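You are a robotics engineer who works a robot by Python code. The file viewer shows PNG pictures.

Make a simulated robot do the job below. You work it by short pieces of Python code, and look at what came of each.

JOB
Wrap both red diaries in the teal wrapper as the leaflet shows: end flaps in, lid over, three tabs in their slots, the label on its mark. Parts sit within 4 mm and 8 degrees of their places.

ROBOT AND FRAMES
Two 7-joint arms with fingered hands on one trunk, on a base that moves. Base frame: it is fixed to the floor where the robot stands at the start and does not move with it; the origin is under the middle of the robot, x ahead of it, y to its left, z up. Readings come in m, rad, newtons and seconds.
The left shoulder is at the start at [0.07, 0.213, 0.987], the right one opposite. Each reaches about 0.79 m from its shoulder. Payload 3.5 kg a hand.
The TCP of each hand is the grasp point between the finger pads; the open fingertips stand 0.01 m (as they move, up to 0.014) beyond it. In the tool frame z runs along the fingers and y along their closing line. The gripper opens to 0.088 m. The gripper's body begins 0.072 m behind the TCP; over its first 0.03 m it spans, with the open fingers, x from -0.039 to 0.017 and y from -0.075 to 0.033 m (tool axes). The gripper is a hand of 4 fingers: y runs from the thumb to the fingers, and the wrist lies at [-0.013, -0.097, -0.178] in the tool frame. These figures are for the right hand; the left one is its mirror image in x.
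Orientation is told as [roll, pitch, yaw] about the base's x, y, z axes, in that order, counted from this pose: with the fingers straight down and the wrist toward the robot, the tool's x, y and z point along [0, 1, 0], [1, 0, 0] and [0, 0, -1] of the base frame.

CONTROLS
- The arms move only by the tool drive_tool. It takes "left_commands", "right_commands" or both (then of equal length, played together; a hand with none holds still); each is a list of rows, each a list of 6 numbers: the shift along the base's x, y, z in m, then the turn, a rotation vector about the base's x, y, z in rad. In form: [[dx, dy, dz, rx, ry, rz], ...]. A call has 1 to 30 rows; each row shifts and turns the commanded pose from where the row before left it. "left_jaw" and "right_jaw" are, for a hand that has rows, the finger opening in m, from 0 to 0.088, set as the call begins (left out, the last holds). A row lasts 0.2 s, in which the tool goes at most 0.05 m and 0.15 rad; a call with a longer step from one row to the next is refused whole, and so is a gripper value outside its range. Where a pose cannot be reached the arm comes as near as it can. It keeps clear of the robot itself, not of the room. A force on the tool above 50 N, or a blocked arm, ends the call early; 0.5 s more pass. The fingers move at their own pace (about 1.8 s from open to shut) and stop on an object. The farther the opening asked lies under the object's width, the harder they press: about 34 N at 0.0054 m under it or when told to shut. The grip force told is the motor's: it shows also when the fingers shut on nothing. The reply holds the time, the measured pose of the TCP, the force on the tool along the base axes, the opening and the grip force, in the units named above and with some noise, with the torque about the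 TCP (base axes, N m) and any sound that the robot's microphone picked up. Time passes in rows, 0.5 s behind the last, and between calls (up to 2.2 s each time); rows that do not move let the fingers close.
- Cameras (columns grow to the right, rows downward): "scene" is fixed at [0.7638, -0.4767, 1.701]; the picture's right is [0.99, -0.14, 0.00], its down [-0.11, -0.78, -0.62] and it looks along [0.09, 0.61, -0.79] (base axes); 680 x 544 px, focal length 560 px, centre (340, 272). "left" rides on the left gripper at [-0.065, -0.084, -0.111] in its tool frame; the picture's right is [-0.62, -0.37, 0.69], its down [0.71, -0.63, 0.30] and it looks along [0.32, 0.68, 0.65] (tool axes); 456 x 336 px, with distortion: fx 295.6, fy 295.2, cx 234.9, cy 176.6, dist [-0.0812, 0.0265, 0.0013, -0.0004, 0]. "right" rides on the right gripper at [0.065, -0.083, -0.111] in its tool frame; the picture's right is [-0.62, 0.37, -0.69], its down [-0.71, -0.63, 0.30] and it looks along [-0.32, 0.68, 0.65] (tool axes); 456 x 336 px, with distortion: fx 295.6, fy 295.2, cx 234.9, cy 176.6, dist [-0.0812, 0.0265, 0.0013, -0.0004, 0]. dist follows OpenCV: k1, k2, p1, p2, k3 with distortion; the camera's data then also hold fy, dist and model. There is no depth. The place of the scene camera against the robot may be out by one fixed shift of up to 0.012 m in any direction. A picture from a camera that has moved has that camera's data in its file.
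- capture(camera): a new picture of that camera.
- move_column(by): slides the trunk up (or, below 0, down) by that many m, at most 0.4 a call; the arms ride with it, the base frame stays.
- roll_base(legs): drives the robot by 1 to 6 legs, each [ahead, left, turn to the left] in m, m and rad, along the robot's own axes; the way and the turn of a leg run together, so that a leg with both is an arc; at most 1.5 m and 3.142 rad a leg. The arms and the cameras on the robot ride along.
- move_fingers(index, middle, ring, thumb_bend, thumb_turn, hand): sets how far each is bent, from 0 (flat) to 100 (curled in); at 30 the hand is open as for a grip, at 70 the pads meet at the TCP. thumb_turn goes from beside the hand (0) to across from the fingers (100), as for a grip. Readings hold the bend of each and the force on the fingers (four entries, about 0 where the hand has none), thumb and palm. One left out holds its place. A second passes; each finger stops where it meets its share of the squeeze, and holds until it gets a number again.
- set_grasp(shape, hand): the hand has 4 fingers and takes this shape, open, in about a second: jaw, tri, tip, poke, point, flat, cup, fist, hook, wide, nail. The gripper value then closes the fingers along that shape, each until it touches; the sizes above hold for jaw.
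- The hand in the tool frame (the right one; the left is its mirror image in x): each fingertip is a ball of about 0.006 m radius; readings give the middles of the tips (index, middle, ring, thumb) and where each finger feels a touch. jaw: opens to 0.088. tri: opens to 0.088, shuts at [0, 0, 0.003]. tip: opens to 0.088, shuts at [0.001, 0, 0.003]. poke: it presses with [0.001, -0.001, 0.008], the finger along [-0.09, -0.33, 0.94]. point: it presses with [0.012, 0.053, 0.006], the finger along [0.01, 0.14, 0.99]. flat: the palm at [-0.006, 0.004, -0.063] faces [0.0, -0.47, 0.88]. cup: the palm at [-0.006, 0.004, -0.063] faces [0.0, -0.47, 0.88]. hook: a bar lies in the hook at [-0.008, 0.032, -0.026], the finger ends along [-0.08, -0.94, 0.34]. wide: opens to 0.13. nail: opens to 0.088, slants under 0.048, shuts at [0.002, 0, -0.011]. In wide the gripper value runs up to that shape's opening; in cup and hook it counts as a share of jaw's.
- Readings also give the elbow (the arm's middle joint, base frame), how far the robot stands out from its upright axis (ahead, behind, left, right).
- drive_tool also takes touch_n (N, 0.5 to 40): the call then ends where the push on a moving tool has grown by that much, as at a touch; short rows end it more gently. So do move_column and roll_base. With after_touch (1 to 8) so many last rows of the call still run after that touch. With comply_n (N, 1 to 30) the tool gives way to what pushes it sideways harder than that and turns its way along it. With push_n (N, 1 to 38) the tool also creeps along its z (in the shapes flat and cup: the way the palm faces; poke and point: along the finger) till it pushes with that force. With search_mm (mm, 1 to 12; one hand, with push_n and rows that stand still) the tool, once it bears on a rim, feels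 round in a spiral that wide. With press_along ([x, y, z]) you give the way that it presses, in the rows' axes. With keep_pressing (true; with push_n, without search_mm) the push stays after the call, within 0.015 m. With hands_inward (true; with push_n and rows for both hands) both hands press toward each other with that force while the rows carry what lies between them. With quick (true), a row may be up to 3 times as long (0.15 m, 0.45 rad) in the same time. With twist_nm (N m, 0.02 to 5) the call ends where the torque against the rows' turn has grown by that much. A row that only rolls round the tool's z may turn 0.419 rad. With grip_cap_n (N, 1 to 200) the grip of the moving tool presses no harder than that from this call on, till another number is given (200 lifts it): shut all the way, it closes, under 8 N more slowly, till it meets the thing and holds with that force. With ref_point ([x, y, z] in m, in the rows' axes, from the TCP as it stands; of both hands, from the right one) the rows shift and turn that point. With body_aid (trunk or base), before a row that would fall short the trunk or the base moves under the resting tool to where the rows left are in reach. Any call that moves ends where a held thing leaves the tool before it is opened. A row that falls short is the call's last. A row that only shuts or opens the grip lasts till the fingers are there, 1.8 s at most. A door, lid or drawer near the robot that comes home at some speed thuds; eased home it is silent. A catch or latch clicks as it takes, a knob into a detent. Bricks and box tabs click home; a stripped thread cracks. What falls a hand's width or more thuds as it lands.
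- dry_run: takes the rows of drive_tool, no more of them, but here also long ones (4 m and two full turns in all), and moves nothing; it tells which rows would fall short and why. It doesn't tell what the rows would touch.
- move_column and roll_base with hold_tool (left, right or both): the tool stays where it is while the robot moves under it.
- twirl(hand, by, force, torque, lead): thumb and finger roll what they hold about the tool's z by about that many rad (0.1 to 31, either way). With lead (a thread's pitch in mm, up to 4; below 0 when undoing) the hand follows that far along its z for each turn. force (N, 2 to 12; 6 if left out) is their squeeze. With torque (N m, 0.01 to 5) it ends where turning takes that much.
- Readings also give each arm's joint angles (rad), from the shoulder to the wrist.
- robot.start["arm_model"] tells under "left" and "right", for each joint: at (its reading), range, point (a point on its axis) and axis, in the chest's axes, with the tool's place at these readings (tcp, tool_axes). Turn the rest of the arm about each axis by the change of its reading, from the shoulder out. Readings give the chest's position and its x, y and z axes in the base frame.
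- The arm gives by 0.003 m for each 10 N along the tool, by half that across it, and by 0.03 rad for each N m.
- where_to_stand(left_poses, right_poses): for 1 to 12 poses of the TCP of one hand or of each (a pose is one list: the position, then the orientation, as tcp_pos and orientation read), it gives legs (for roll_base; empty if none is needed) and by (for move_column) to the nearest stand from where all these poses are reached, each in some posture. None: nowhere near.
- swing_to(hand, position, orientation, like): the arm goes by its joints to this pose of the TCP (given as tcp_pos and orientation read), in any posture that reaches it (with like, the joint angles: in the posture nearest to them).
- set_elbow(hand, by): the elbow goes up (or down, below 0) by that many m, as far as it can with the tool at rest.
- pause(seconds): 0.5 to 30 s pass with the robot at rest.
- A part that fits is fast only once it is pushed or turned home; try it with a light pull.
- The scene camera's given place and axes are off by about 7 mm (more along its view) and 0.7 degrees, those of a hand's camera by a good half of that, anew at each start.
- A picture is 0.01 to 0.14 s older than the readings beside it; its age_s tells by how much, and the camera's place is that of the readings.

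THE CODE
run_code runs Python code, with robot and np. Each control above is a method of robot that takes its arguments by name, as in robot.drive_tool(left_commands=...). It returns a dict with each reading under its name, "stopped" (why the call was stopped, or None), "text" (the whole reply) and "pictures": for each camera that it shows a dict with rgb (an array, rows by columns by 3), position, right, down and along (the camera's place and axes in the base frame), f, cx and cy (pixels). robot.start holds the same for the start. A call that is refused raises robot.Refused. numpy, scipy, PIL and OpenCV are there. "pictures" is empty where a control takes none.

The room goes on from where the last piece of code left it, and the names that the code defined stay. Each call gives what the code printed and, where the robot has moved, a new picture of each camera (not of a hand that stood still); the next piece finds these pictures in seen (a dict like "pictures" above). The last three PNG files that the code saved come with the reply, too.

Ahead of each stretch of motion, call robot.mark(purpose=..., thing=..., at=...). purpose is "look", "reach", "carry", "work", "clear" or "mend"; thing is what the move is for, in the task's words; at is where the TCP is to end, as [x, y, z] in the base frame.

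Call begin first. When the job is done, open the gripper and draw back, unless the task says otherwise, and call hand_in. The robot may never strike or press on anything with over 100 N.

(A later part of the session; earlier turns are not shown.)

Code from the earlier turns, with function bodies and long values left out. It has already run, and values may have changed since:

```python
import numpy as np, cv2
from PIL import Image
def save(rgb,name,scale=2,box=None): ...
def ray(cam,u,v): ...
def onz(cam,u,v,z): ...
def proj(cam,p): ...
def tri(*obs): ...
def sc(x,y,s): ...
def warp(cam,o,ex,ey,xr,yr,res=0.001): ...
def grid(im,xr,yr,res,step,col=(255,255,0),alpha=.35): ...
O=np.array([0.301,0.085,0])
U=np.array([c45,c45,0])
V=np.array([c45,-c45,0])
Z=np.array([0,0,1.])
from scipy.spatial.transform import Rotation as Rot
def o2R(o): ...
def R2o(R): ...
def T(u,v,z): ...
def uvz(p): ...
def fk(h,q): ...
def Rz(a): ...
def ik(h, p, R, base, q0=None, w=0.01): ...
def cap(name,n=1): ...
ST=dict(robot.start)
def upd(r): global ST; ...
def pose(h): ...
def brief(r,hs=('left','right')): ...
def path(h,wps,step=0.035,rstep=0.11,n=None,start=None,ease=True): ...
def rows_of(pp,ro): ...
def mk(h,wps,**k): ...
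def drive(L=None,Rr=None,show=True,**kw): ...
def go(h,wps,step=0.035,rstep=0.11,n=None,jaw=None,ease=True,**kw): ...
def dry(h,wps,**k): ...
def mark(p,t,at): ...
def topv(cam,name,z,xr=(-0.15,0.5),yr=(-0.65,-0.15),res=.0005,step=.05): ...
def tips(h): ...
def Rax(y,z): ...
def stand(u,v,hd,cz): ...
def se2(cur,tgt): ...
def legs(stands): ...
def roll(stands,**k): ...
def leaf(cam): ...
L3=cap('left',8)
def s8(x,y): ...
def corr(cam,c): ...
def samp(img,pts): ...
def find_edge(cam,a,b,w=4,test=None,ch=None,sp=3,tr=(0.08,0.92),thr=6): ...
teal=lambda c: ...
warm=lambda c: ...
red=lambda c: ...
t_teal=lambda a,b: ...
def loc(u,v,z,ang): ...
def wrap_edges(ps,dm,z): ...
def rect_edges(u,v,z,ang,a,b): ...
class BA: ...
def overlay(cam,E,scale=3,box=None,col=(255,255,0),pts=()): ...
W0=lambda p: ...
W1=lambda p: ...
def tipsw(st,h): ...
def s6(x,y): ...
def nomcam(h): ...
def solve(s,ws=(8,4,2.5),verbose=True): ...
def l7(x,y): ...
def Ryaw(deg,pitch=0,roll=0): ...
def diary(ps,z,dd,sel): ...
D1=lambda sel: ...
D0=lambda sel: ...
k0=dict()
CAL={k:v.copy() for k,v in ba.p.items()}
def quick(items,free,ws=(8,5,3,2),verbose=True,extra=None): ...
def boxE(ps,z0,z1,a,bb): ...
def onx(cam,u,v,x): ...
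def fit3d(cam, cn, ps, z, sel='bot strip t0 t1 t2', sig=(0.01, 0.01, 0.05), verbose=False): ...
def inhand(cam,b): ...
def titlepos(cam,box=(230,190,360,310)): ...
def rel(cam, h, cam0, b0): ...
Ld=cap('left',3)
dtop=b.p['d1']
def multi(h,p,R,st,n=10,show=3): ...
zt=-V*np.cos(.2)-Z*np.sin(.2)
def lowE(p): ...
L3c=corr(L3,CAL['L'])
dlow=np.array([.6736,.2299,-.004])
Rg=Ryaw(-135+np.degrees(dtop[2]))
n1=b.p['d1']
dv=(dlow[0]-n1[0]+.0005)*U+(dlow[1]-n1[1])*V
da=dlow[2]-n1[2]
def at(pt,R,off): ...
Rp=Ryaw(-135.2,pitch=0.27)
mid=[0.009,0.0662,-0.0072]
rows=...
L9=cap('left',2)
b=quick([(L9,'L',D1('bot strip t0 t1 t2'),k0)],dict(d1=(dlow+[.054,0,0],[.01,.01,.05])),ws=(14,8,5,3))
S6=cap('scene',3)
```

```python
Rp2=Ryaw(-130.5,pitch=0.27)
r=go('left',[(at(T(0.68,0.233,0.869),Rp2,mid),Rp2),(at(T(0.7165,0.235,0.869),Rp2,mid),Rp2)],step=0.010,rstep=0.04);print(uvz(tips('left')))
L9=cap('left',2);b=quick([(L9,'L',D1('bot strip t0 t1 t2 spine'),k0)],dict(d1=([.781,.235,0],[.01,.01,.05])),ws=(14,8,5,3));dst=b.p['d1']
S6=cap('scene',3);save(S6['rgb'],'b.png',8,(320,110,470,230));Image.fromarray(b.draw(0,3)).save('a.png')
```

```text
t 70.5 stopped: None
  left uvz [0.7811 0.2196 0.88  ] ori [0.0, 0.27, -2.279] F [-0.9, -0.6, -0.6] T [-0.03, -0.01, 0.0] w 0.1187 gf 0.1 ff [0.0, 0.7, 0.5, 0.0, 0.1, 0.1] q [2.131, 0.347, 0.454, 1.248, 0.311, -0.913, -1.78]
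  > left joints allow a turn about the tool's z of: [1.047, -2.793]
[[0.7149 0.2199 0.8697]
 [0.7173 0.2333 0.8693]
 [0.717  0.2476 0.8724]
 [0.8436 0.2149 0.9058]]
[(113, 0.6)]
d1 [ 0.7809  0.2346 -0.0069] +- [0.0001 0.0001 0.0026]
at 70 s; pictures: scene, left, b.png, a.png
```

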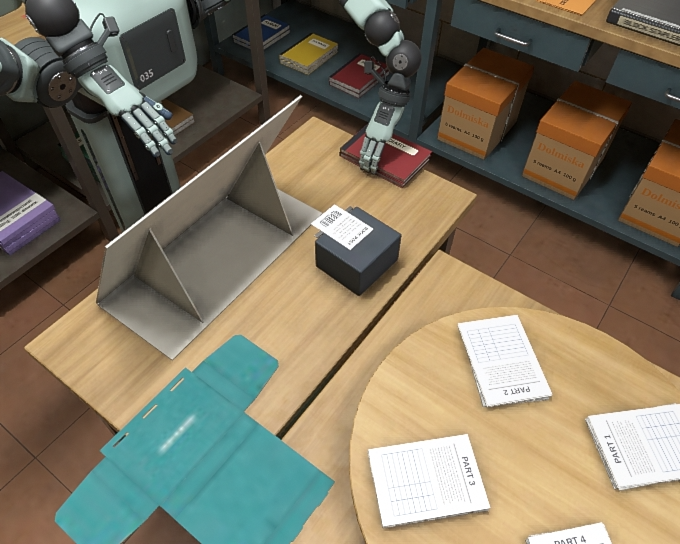

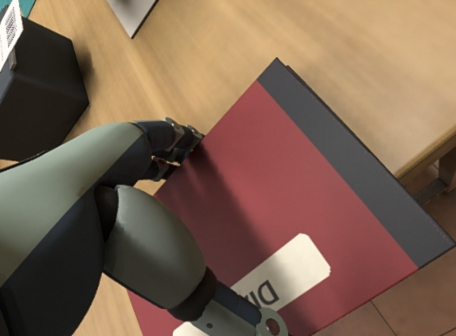

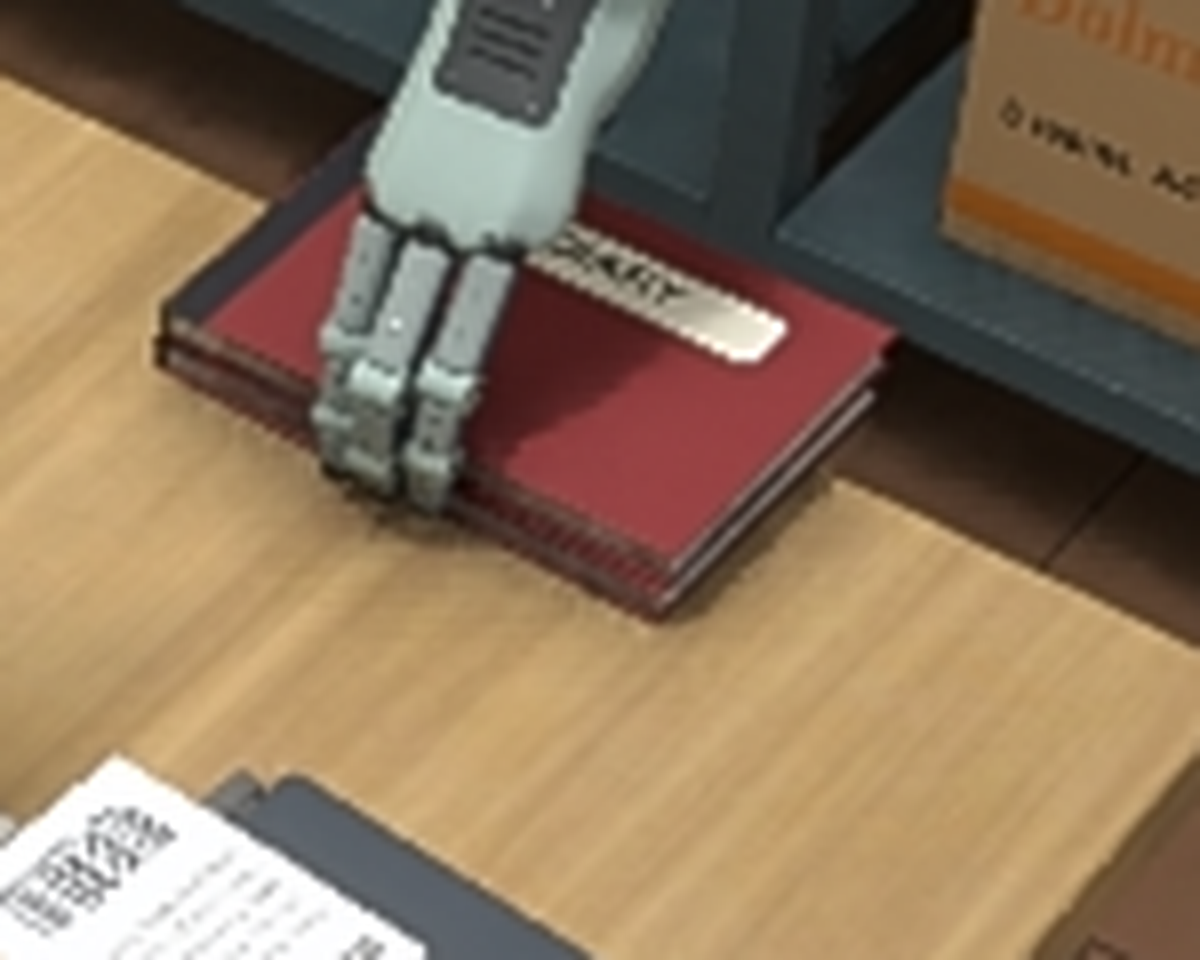

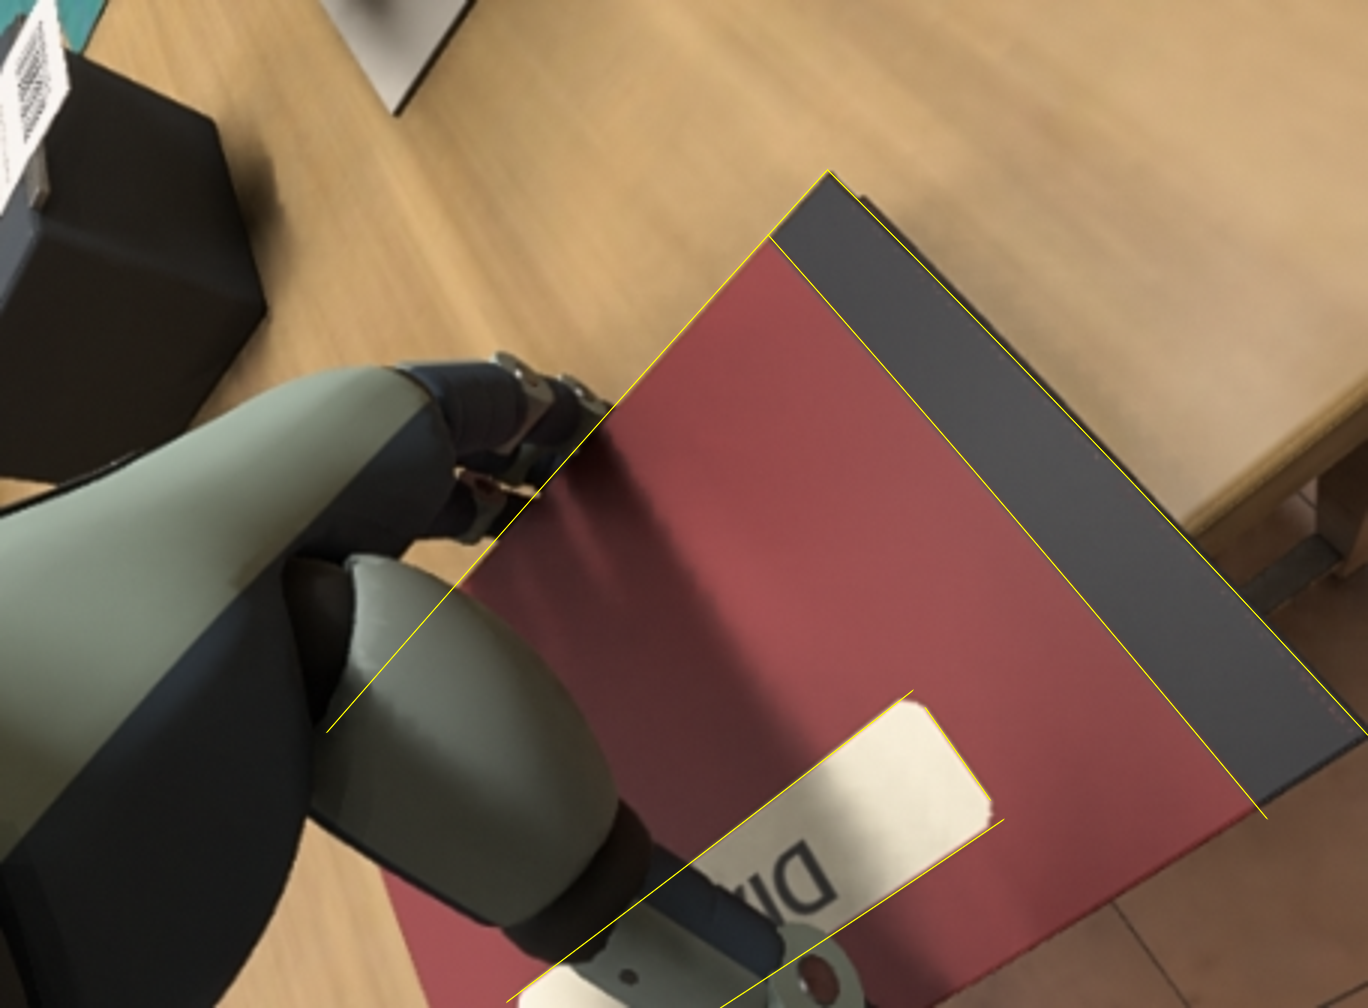

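```python
def cur_stand():
    b=ST['robot x, y, heading'];c=ST['chest position'];return (c[0],c[1],b[2],c[2])
def sim(h,wps,st=None,q=None,start=None,every=3,**k):
    pp,ro=path(h,wps,start=start,**k);st=st or cur_stand();q=np.array(ST[h+'_joint angles']) if q is None else q
    for i in range(len(pp)):
        q,e,er,pts=ik(h,pp[i],ro[i].as_matrix(),st,q,w=0.02)
        if i%every==0 or i==len(pp)-1: print(i,q.round(2),'%.4f %.3f'%(e,er),'tcp',uvz(pp[i]).round(3),'j6',uvz(pts[5]).round(2),'j5',uvz(pts[4]).round(2),'elb',uvz(pts[3]).round(2))
    return q
AX=np.array([0,.604,.797])
def rollR(R,a): return R@Rot.from_rotvec(AX/np.linalg.norm(AX)*a).as_matrix()
p,R=pose('left');Rpu=Rax(-Z,-U)
for s in(1,-1): print(s,rollR(R,s*np.pi/2)[:,1]@np.stack([U,V,Z],1))
Rm=rollR(Rax(-U,-Z),-np.pi/2)
if Rm[:,1]@V<0: Rm=rollR(Rax(-U,-Z),np.pi/2)
pg=T(0.8175,0.238,0.8728)
wps=[(p+[0,0,.035]-0.004*U,R),(T(0.87,0.24,0.97),Rm),(T(0.905,0.238,0.90),Rot.from_rotvec(V*0.0).as_matrix()@Rpu),(T(0.865,0.238,0.876),Rpu)]
sim('left',wps,step=.04,rstep=.135);dry('left',wps,step=.04,rstep=.135)
```

```text
1 [-0.284  -0.7774 -0.5612]
-1 [-0.1611  0.8118 -0.5612]
0 [ 2.12  0.35  0.45  1.24  0.31 -0.91 -1.78] 0.0000 0.000 tcp [0.781 0.22  0.88 ] j6 [0.83 0.23 1.08] j5 [0.83 0.17 1.12] elb [ 0.88 -0.03  1.21]
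3 [ 2.17  0.34  0.48  1.17  0.38 -1.04 -1.68] 0.0000 0.000 tcp [0.779 0.22  0.925] j6 [0.83 0.24 1.12] j5 [0.83 0.18 1.16] elb [ 0.87 -0.03  1.22]
6 [ 2.12  0.34  0.5   1.    0.46 -1.2  -1.5 ] 0.0000 0.000 tcp [0.792 0.224 0.944] j6 [0.86 0.25 1.13] j5 [0.85 0.19 1.17] elb [ 0.88 -0.03  1.21]
9 [ 2.01  0.34  0.49  0.72  0.52 -1.41 -1.3 ] 0.0000 0.000 tcp [0.819 0.23  0.959] j6 [0.91 0.27 1.14] j5 [0.88 0.21 1.17] elb [ 0.87 -0.01  1.18]
12 [ 1.84  0.35  0.46  0.35  0.41 -1.67 -0.9 ] 0.0000 0.001 tcp [0.853 0.238 0.968] j6 [0.97 0.28 1.13] j5 [0.93 0.22 1.15] elb [ 0.88 -0.    1.14]
15 [ 1.72  0.44  0.57  0.2   0.05 -1.75 -0.19] 0.0006 0.012 tcp [0.874 0.24  0.969] j6 [1.01 0.27 1.12] j5 [0.98 0.2  1.12] elb [ 0.9 -0.   1.1]
18 [ 1.67  0.5   0.64  0.2   0.   -1.77  0.24] 0.0027 0.050 tcp [0.888 0.239 0.96 ] j6 [1.04 0.26 1.09] j5 [1.01 0.19 1.1 ] elb [ 0.92 -0.01  1.09]
21 [ 1.6   0.55  0.71  0.2   0.   -1.79  0.58] 0.0026 0.049 tcp [0.898 0.239 0.942] j6 [1.06 0.24 1.06] j5 [1.03 0.18 1.07] elb [ 0.93 -0.02  1.07]
24 [ 1.53  0.58  0.79  0.2   0.   -1.79  0.87] 0.0014 0.027 tcp [0.903 0.238 0.921] j6 [1.08 0.23 1.03] j5 [1.05 0.17 1.04] elb [ 0.93 -0.02  1.06]
27 [ 1.52  0.63  0.82  0.29  0.08 -1.74  1.04] 0.0000 0.001 tcp [0.905 0.238 0.901] j6 [1.08 0.23 1.  ] j5 [1.05 0.16 1.02] elb [ 0.94 -0.03  1.05]
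29 [ 1.61  0.7   0.8   0.65  0.13 -1.48  1.02] 0.0000 0.000 tcp [0.865 0.238 0.876] j6 [1.04 0.23 0.97] j5 [1.03 0.16 1.01] elb [ 0.96 -0.04  1.08]
left hand would fall short: row 16, 17, 18, 19, 21 (row 16: the arm is stretched; short by 0.005 m and 0.105 rad; another posture of the arm reaches the last pose; with body_aid the robot looks for a place from which the rows are in reach)
left fingertips at the last pose, as now bent (base frame): [[1.09, 0.531, 0.81], [1.08, 0.54, 0.811], [1.072, 0.552, 0.81], [1.086, 0.534, 0.943]]
at 70 s; pictures: scene
```

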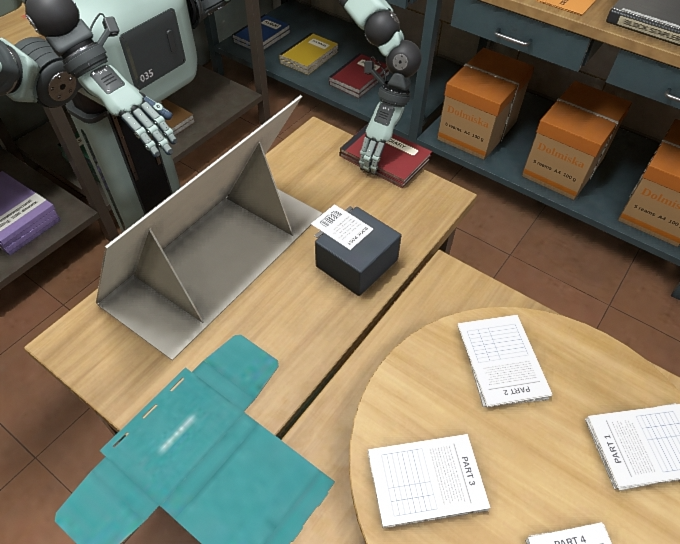

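```python
wps=[(p+[0,0,.035]-0.004*U,R),(T(0.835,0.17,0.975),Rm),(T(0.878,0.20,0.915),Rpu),(T(0.866,0.237,0.875),Rpu)]
sim('left',wps,step=.04,rstep=.135,every=5)
rows=mk('left',wps,step=.04,rstep=.135);print(len(rows))
t=robot.dry_run(left_commands=rows[:30])['text'];print(t)
if t.startswith('every'):
    mark('reach','red diaries',pg)
    r=drive(rows[:5],None,show=False)
    r=drive(rows[5:],None,left_jaw=0.06)
    print(uvz(tips('left')))
    L10=cap('left',3);save(L10['rgb'],'a.png',3);S6=cap('scene',3);save(S6['rgb'],'b.png',6,(320,70,520,230))
```

```text
0 [ 2.12  0.35  0.45  1.24  0.31 -0.91 -1.78] 0.0000 0.000 tcp [0.781 0.22  0.88 ] j6 [0.83 0.23 1.08] j5 [0.83 0.17 1.12] elb [ 0.88 -0.03  1.21]
5 [ 2.17  0.36  0.51  1.13  0.44 -1.11 -1.56] 0.0000 0.000 tcp [0.782 0.214 0.939] j6 [0.84 0.24 1.13] j5 [0.84 0.18 1.17] elb [ 0.88 -0.03  1.22]
10 [ 2.17  0.48  0.59  1.09  0.64 -1.21 -1.24] 0.0000 0.000 tcp [0.806 0.189 0.966] j6 [0.9  0.23 1.14] j5 [0.88 0.17 1.18] elb [ 0.91 -0.04  1.22]
15 [ 2.14  0.67  0.71  1.08  0.89 -1.21 -0.83] 0.0000 0.000 tcp [0.837 0.17  0.975] j6 [0.97 0.2  1.12] j5 [0.95 0.16 1.18] elb [ 0.96 -0.06  1.2 ]
20 [ 1.98  0.64  0.67  0.82  1.04 -1.46 -0.45] 0.0000 0.000 tcp [0.862 0.176 0.961] j6 [1.02 0.2  1.08] j5 [0.98 0.18 1.14] elb [ 0.95 -0.04  1.16]
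25 [ 1.81  0.63  0.69  0.63  1.15 -1.59 -0.11] 0.0000 0.000 tcp [0.876 0.191 0.932] j6 [1.05 0.19 1.03] j5 [1.01 0.18 1.09] elb [ 0.95 -0.03  1.12]
30 [ 1.52  0.51  0.8   0.29  0.72 -1.68  0.47] 0.0001 0.001 tcp [0.866 0.237 0.875] j6 [1.04 0.22 0.97] j5 [1.   0.19 1.02] elb [ 0.91 -0.01  1.05]
30
every row is in reach
left fingertips at the last pose, as now bent (base frame): [[1.09, 0.532, 0.809], [1.08, 0.542, 0.81], [1.072, 0.554, 0.809], [1.086, 0.536, 0.942]]
t 78.0 stopped: None
  left uvz [0.8656 0.2376 0.8747] ori [-0.171, 1.567, 0.611] F [0.1, 0.6, -0.1] T [-0.02, 0.03, 0.01] w 0.0606 gf 0.0 ff [0.1, 0.0, 0.0, 0.0, 0.0, 0.0] q [1.538, 0.501, 0.785, 0.293, 0.742, -1.677, 0.456]
  > left joints allow a turn about the tool's z of: [0.698, 0.0]
[[0.8626 0.2431 0.839 ]
 [0.8632 0.2291 0.8384]
 [0.8658 0.2145 0.8375]
 [0.8625 0.2371 0.9113]]
at 78 s; pictures: scene, left, a.png, b.png
```

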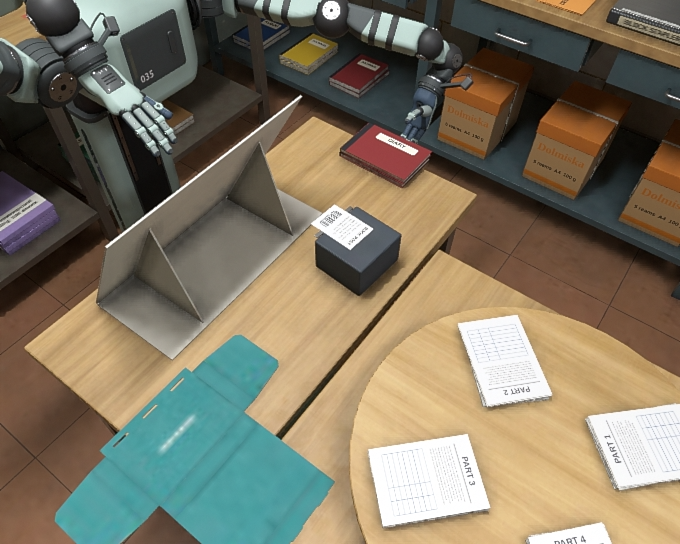

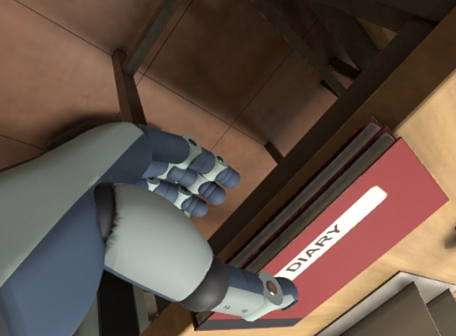

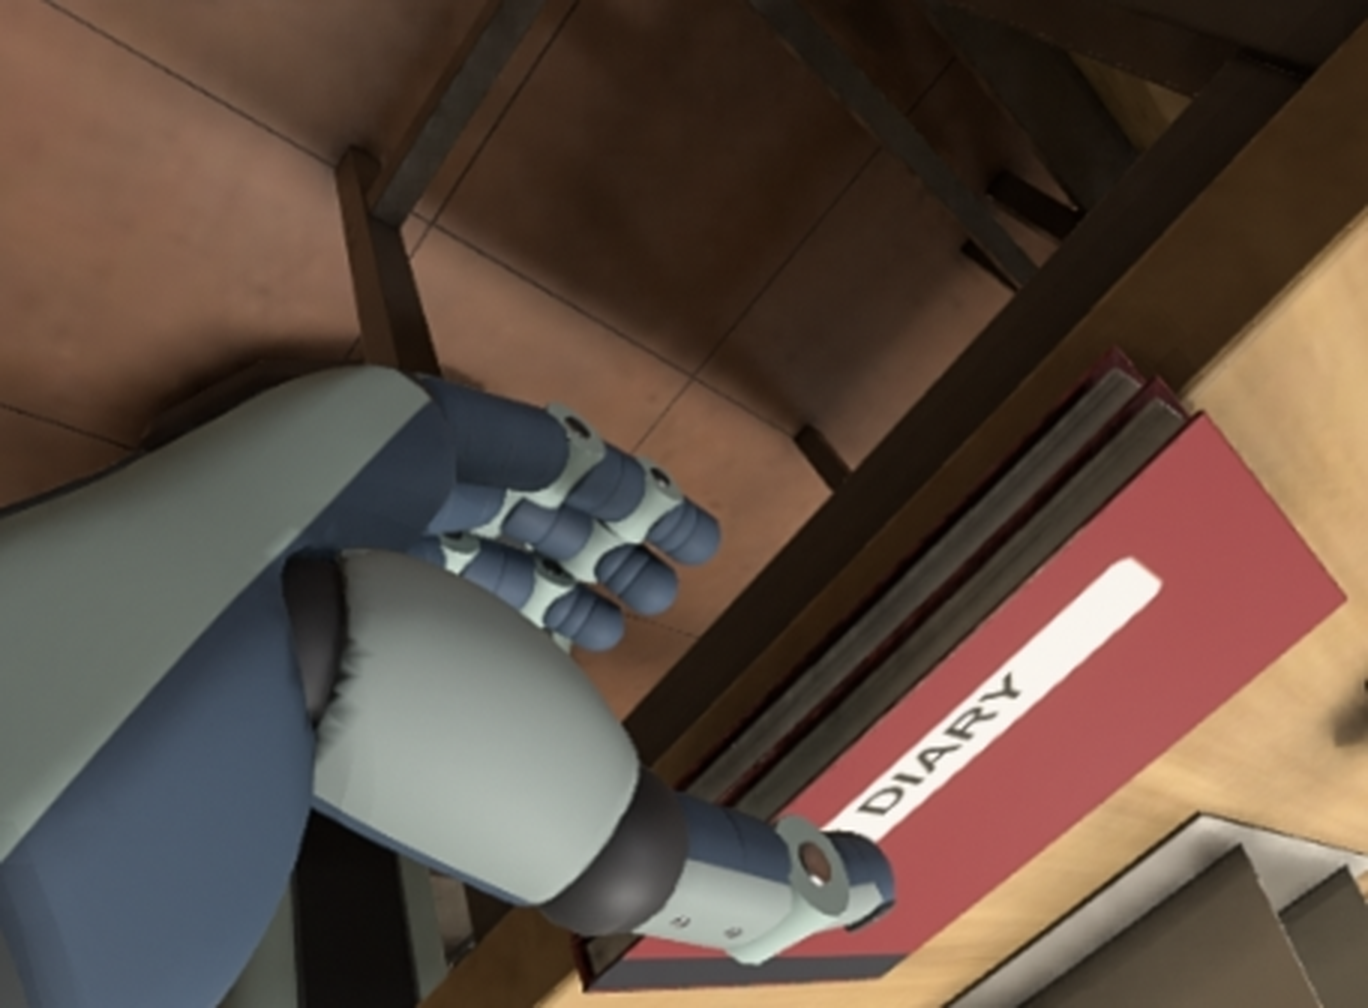

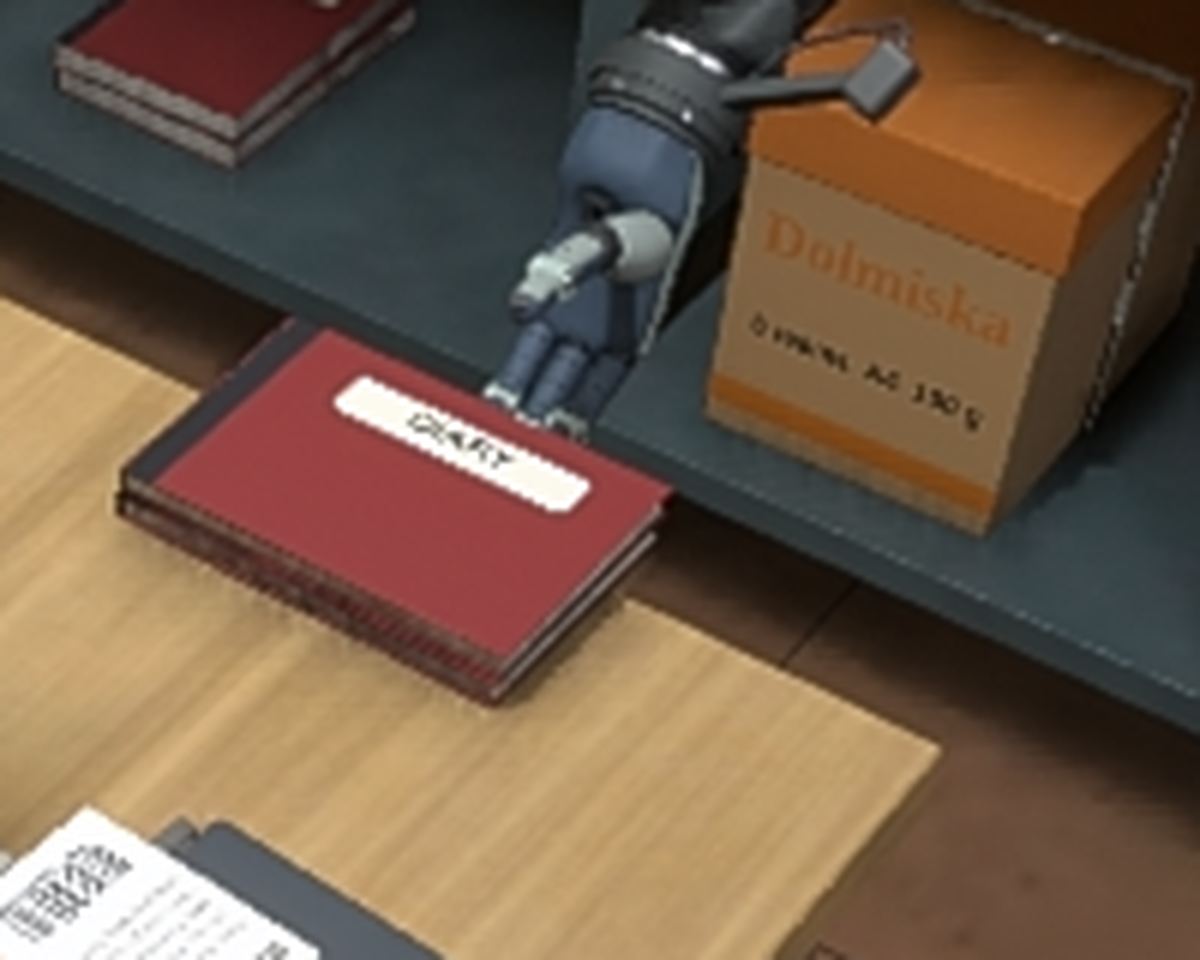

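```python
b=quick([(L10,'L',D1('bot fore top t0 t1 t3'),k0)],dict(d1=(dst,[.01,.01,.05]),dz=([.8851,.873],[.003,.003])),ws=(8,5,3))
def side(cam,u,name,xr=(0.1,0.36),yr=(0.82,0.91),res=.0002):
    a=grid(warp(cam,T(u,0,0),V,Z,xr,yr,res),xr,yr,res,.01,alpha=.25)
    if name:Image.fromarray(a).save(name)
    return a
side(corr(L10,CAL['L']),0.838,'a.png')
pg=T(0.818,0.238,0.8725)
r=go('left',[(pg,Rpu)],step=0.006,ease=False,touch_n=3,jaw=0.05)
r=drive([[0.]*6]*6,None,left_jaw=0.012,grip_cap_n=28)
print(uvz(tips('left')),ST['left_fingertips'])
L11=cap('left',3);save(L11['rgb'],'b.png',3)
```

```text
[(122, 0.11)]
d1 [ 0.7839  0.2359 -0.0041] +- [0.0009 0.0002 0.0036]
dz [0.8825 0.873 ] +- [0.0004 0.003 ]
t 80.3 stopped: None
  left uvz [0.818  0.2372 0.8728] ori [-0.285, 1.566, 0.497] F [-0.1, 0.4, -0.1] T [0.01, 0.02, -0.02] w 0.0516 gf 0.2 ff [0.0, 0.0, 0.0, 0.0, 0.0, 0.0] q [1.583, 0.504, 0.97, 0.469, 1.028, -1.445, 0.274]
  > left joints allow a turn about the tool's z of: [0.175, -0.175]
t 83.4 stopped: None
  left uvz [0.8183 0.2382 0.8723] ori [0.809, 1.569, 1.6] F [0.4, 0.2, -3.0] T [-0.06, -0.08, 0.05] w 0.0159 gf 24.2 ff [13.2, 7.3, 3.5, 0.1, 21.7, 0.1] q [1.58, 0.506, 0.979, 0.468, 1.035, -1.44, 0.274]
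  > left joints allow a turn about the tool's z of: [0.175, -0.175]
[[0.8153 0.2436 0.8568]
 [0.8151 0.2297 0.8577]
 [0.8178 0.2144 0.8576]
 [0.8161 0.2387 0.8884]] [[-0.0054, 0.0155, 0.003], [0.0085, 0.0146, 0.0031], [0.0237, 0.0147, 0.0003], [-0.0005, -0.0161, 0.0021]]
at 83 s; pictures: scene, left, a.png, b.png
```

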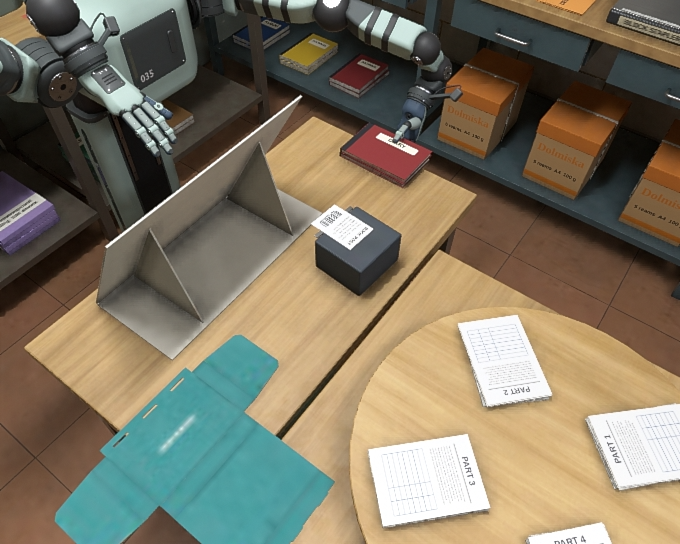

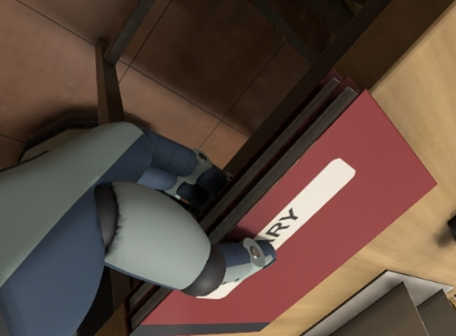

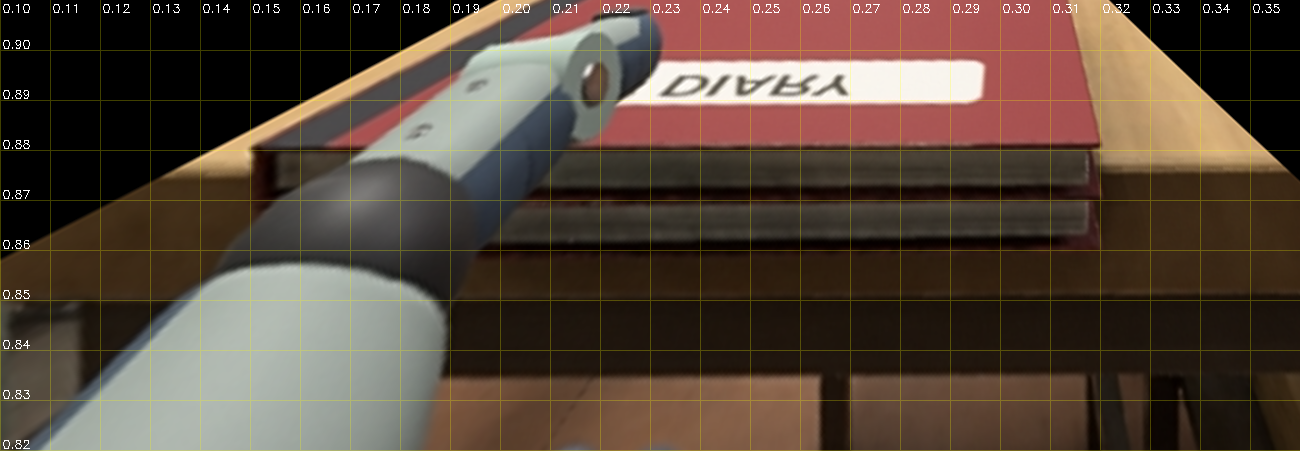

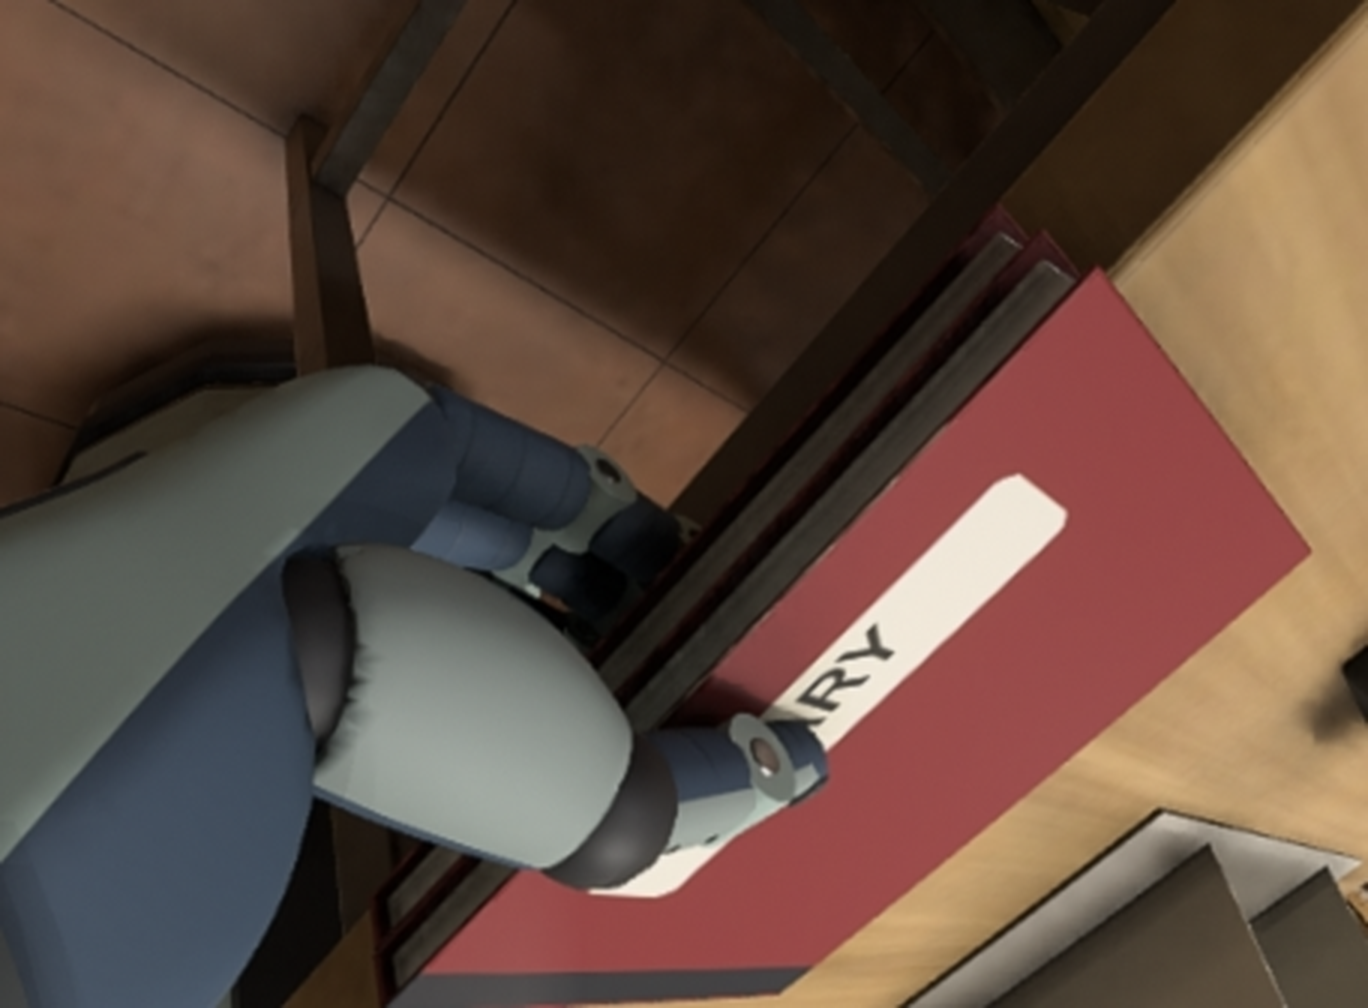

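```python
mark('carry','red diaries',T(0.818,0.238,0.89))
r=drive([[0,0,.002,0,0,0],[0,0,.003,0,0,0],[0,0,.004,0,0,0],[0,0,.004,0,0,0],[0,0,.003,0,0,0]]+[[0.]*6]*2,None)
print(ST['left_fingertips'])
L12=cap('left',3);save(L12['rgb'],'a.png',3);S6=cap('scene',3);save(S6['rgb'],'b.png',6,(320,70,520,230))
```

```text
t 85.3 stopped: None
  left uvz [0.8187 0.237  0.8884] ori [0.721, 1.565, 1.511] F [0.3, 0.1, -3.4] T [0.07, -0.08, 0.0] w 0.0155 gf 22.3 ff [14.8, 7.2, 1.9, 0.1, 20.2, 0.0] q [1.625, 0.518, 0.972, 0.499, 1.075, -1.436, 0.264]
  > left joints allow a turn about the tool's z of: [0.175, -0.175]
[[-0.0054, 0.0155, 0.003], [0.0098, 0.0142, 0.0031], [0.0229, 0.0138, 0.0005], [-0.0019, -0.0161, 0.0022]]
at 86 s; pictures: scene, left, a.png, b.png
```

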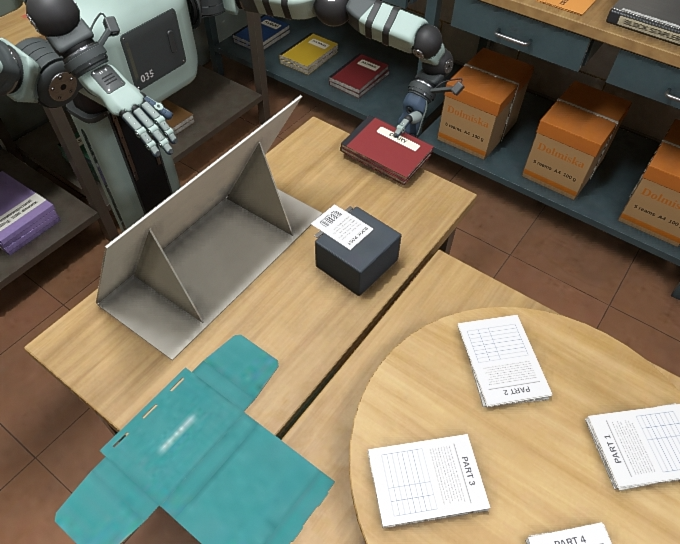

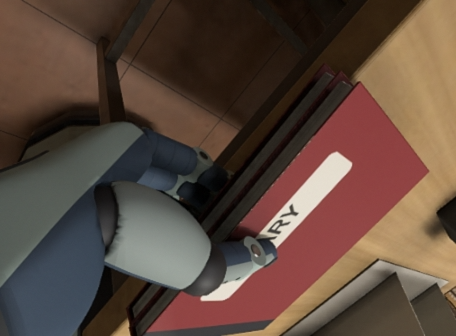

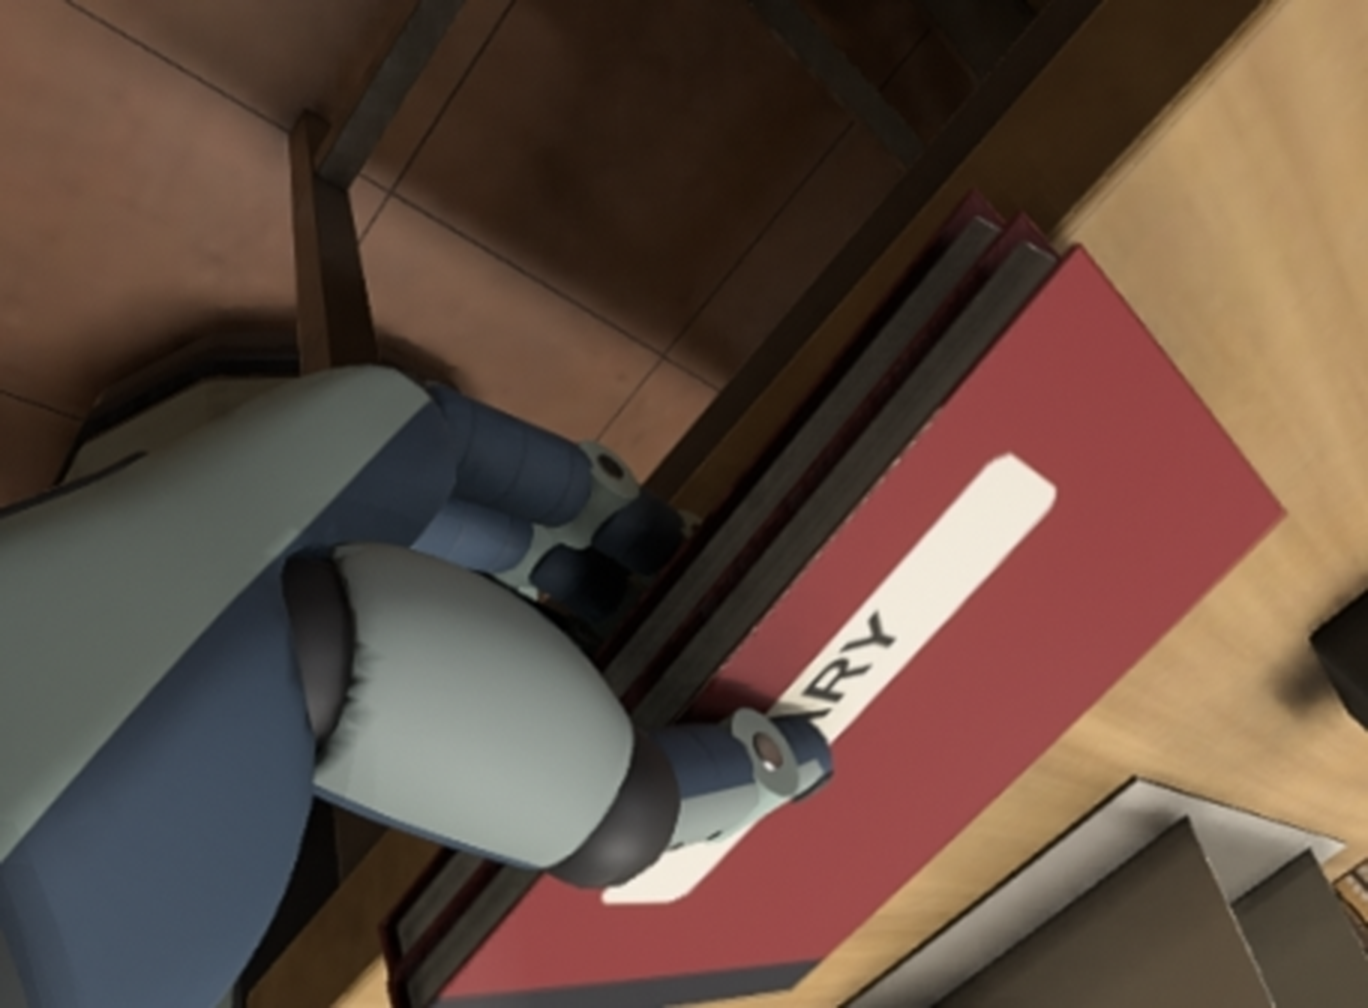

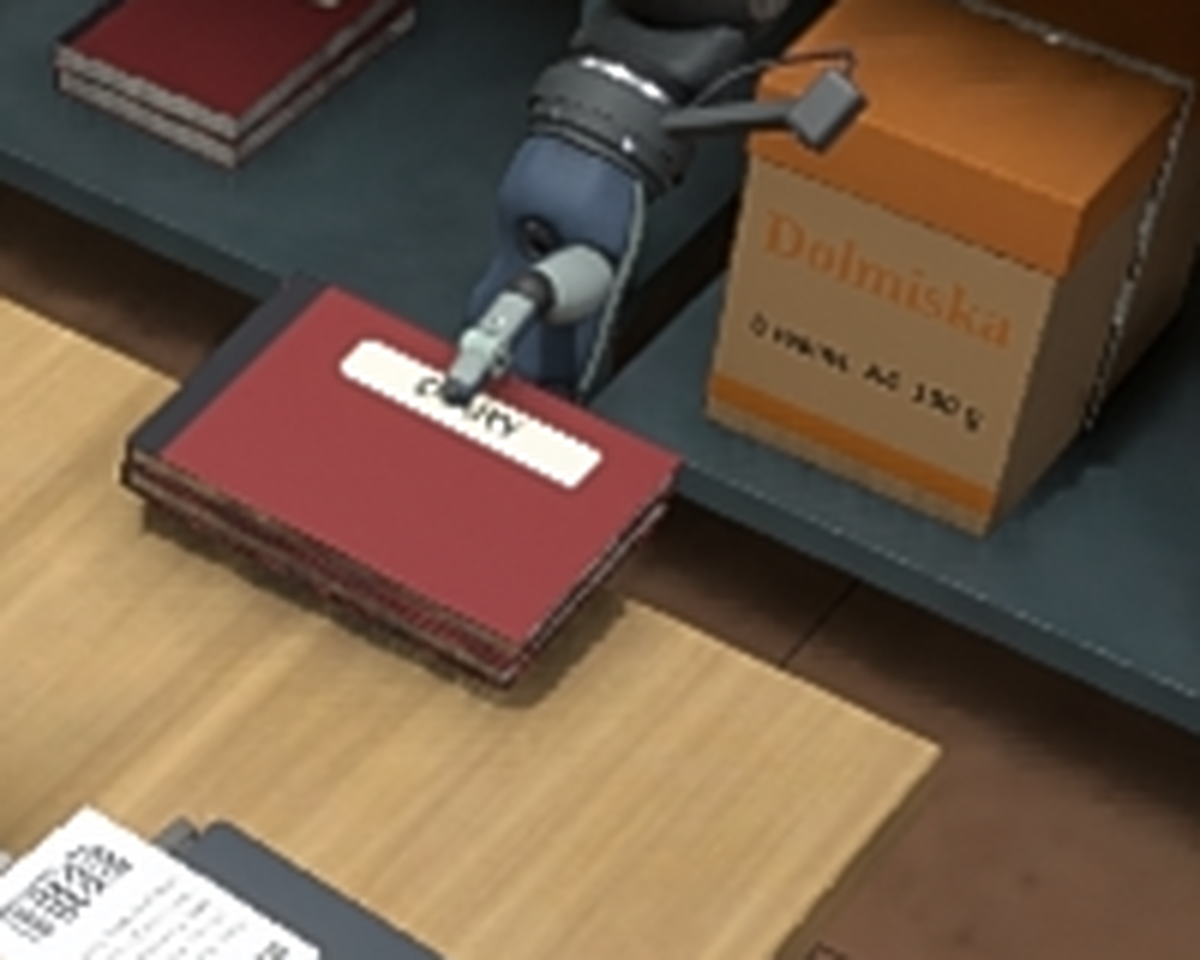

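```python
def euler_wps(p_list,yaw_list,pitch_list,m=4):
    out=[]
    for i in range(len(p_list)-1):
        for t in np.linspace(0,1,m+1)[1:]:
            out.append((p_list[i]*(1-t)+p_list[i+1]*t,Ryaw(yaw_list[i]*(1-t)+yaw_list[i+1]*t,np.radians(pitch_list[i]*(1-t)+pitch_list[i+1]*t))))
    return out
p,R=pose('left')
wps=euler_wps([p,T(0.80,0.205,0.94),T(0.77,0.14,1.02),T(0.76,0.07,1.10)],[45,35,5,-45],[90,65,25,0],m=2)
sim('left',wps,step=.028,rstep=.10,every=4)
rows=mk('left',wps,step=.028,rstep=.10);print(len(rows))
t=robot.dry_run(left_commands=rows[:30])['text'];print(t)
if t.startswith('every'):
    mark('carry','red diaries',T(0.76,0.07,1.10))
    r=drive(rows,None);print(ST['left_fingertips'])
    L13=cap('left',3);save(L13['rgb'],'a.png',3)
```

```text
0 [ 1.62  0.52  0.96  0.49  1.06 -1.45  0.27] 0.0000 0.000 tcp [0.819 0.237 0.888] j6 [1.   0.22 0.99] j5 [0.96 0.2  1.05] elb [ 0.92 -0.01  1.08]
4 [ 1.81  0.51  0.93  0.68  1.3  -1.22  0.14] 0.0000 0.000 tcp [0.808 0.22  0.917] j6 [0.96 0.22 1.05] j5 [0.92 0.21 1.11] elb [ 0.91 -0.01  1.13]
8 [ 2.    0.5   0.98  0.92  1.45 -0.91  0.13] 0.0000 0.000 tcp [0.796 0.197 0.951] j6 [0.9  0.21 1.12] j5 [0.87 0.19 1.19] elb [ 0.91 -0.03  1.18]
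12 [ 2.24  0.45  0.92  1.26  1.45 -0.73  0.17] 0.0000 0.000 tcp [0.782 0.166 0.988] j6 [0.83 0.17 1.19] j5 [0.79 0.15 1.24] elb [ 0.9  -0.05  1.24]
16 [ 2.45  0.43  0.95  1.61  1.44 -0.53  0.19] 0.0000 0.000 tcp [0.769 0.133 1.028] j6 [0.76 0.11 1.23] j5 [0.73 0.07 1.28] elb [ 0.89 -0.09  1.29]
20 [ 2.61  0.51  1.02  1.86  1.4  -0.42  0.04] 0.0000 0.000 tcp [0.765 0.105 1.06 ] j6 [0.75 0.05 1.25] j5 [ 0.73 -0.    1.3 ] elb [ 0.91 -0.13  1.31]
24 [ 2.72  0.64  1.08  2.05  1.34 -0.34 -0.1 ] 0.0000 0.000 tcp [0.762 0.083 1.085] j6 [0.76 0.   1.27] j5 [ 0.75 -0.06  1.31] elb [ 0.95 -0.16  1.31]
27 [ 2.78  0.73  1.12  2.14  1.3  -0.32 -0.21] 0.0000 0.000 tcp [0.76 0.07 1.1 ] j6 [ 0.77 -0.03  1.28] j5 [ 0.77 -0.09  1.32] elb [ 0.97 -0.18  1.3 ]
27
every row is in reach
left fingertips at the last pose, as now bent (base frame): [[0.894, 0.558, 1.097], [0.905, 0.569, 1.098], [0.914, 0.579, 1.101], [0.876, 0.584, 1.099]]
t 91.5 stopped: None
  left uvz [0.7591 0.0678 1.101 ] ori [0.0, 0.006, -0.794] F [0.1, 0.8, -3.7] T [0.05, 0.02, 0.0] w 0.0152 gf 22.0 ff [12.8, 5.6, 1.9, 0.0, 20.4, 0.1] q [2.875, 0.693, 1.0, 2.145, 1.199, -0.354, -0.201]
  > left joints allow a turn about the tool's z of: [4.014, -1.571]
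[[-0.0047, 0.0144, 0.0034], [0.0089, 0.014, 0.0031], [0.0229, 0.0138, 0.0005], [-0.0011, -0.0164, 0.0035]]
at 92 s; pictures: scene, left, a.png
```

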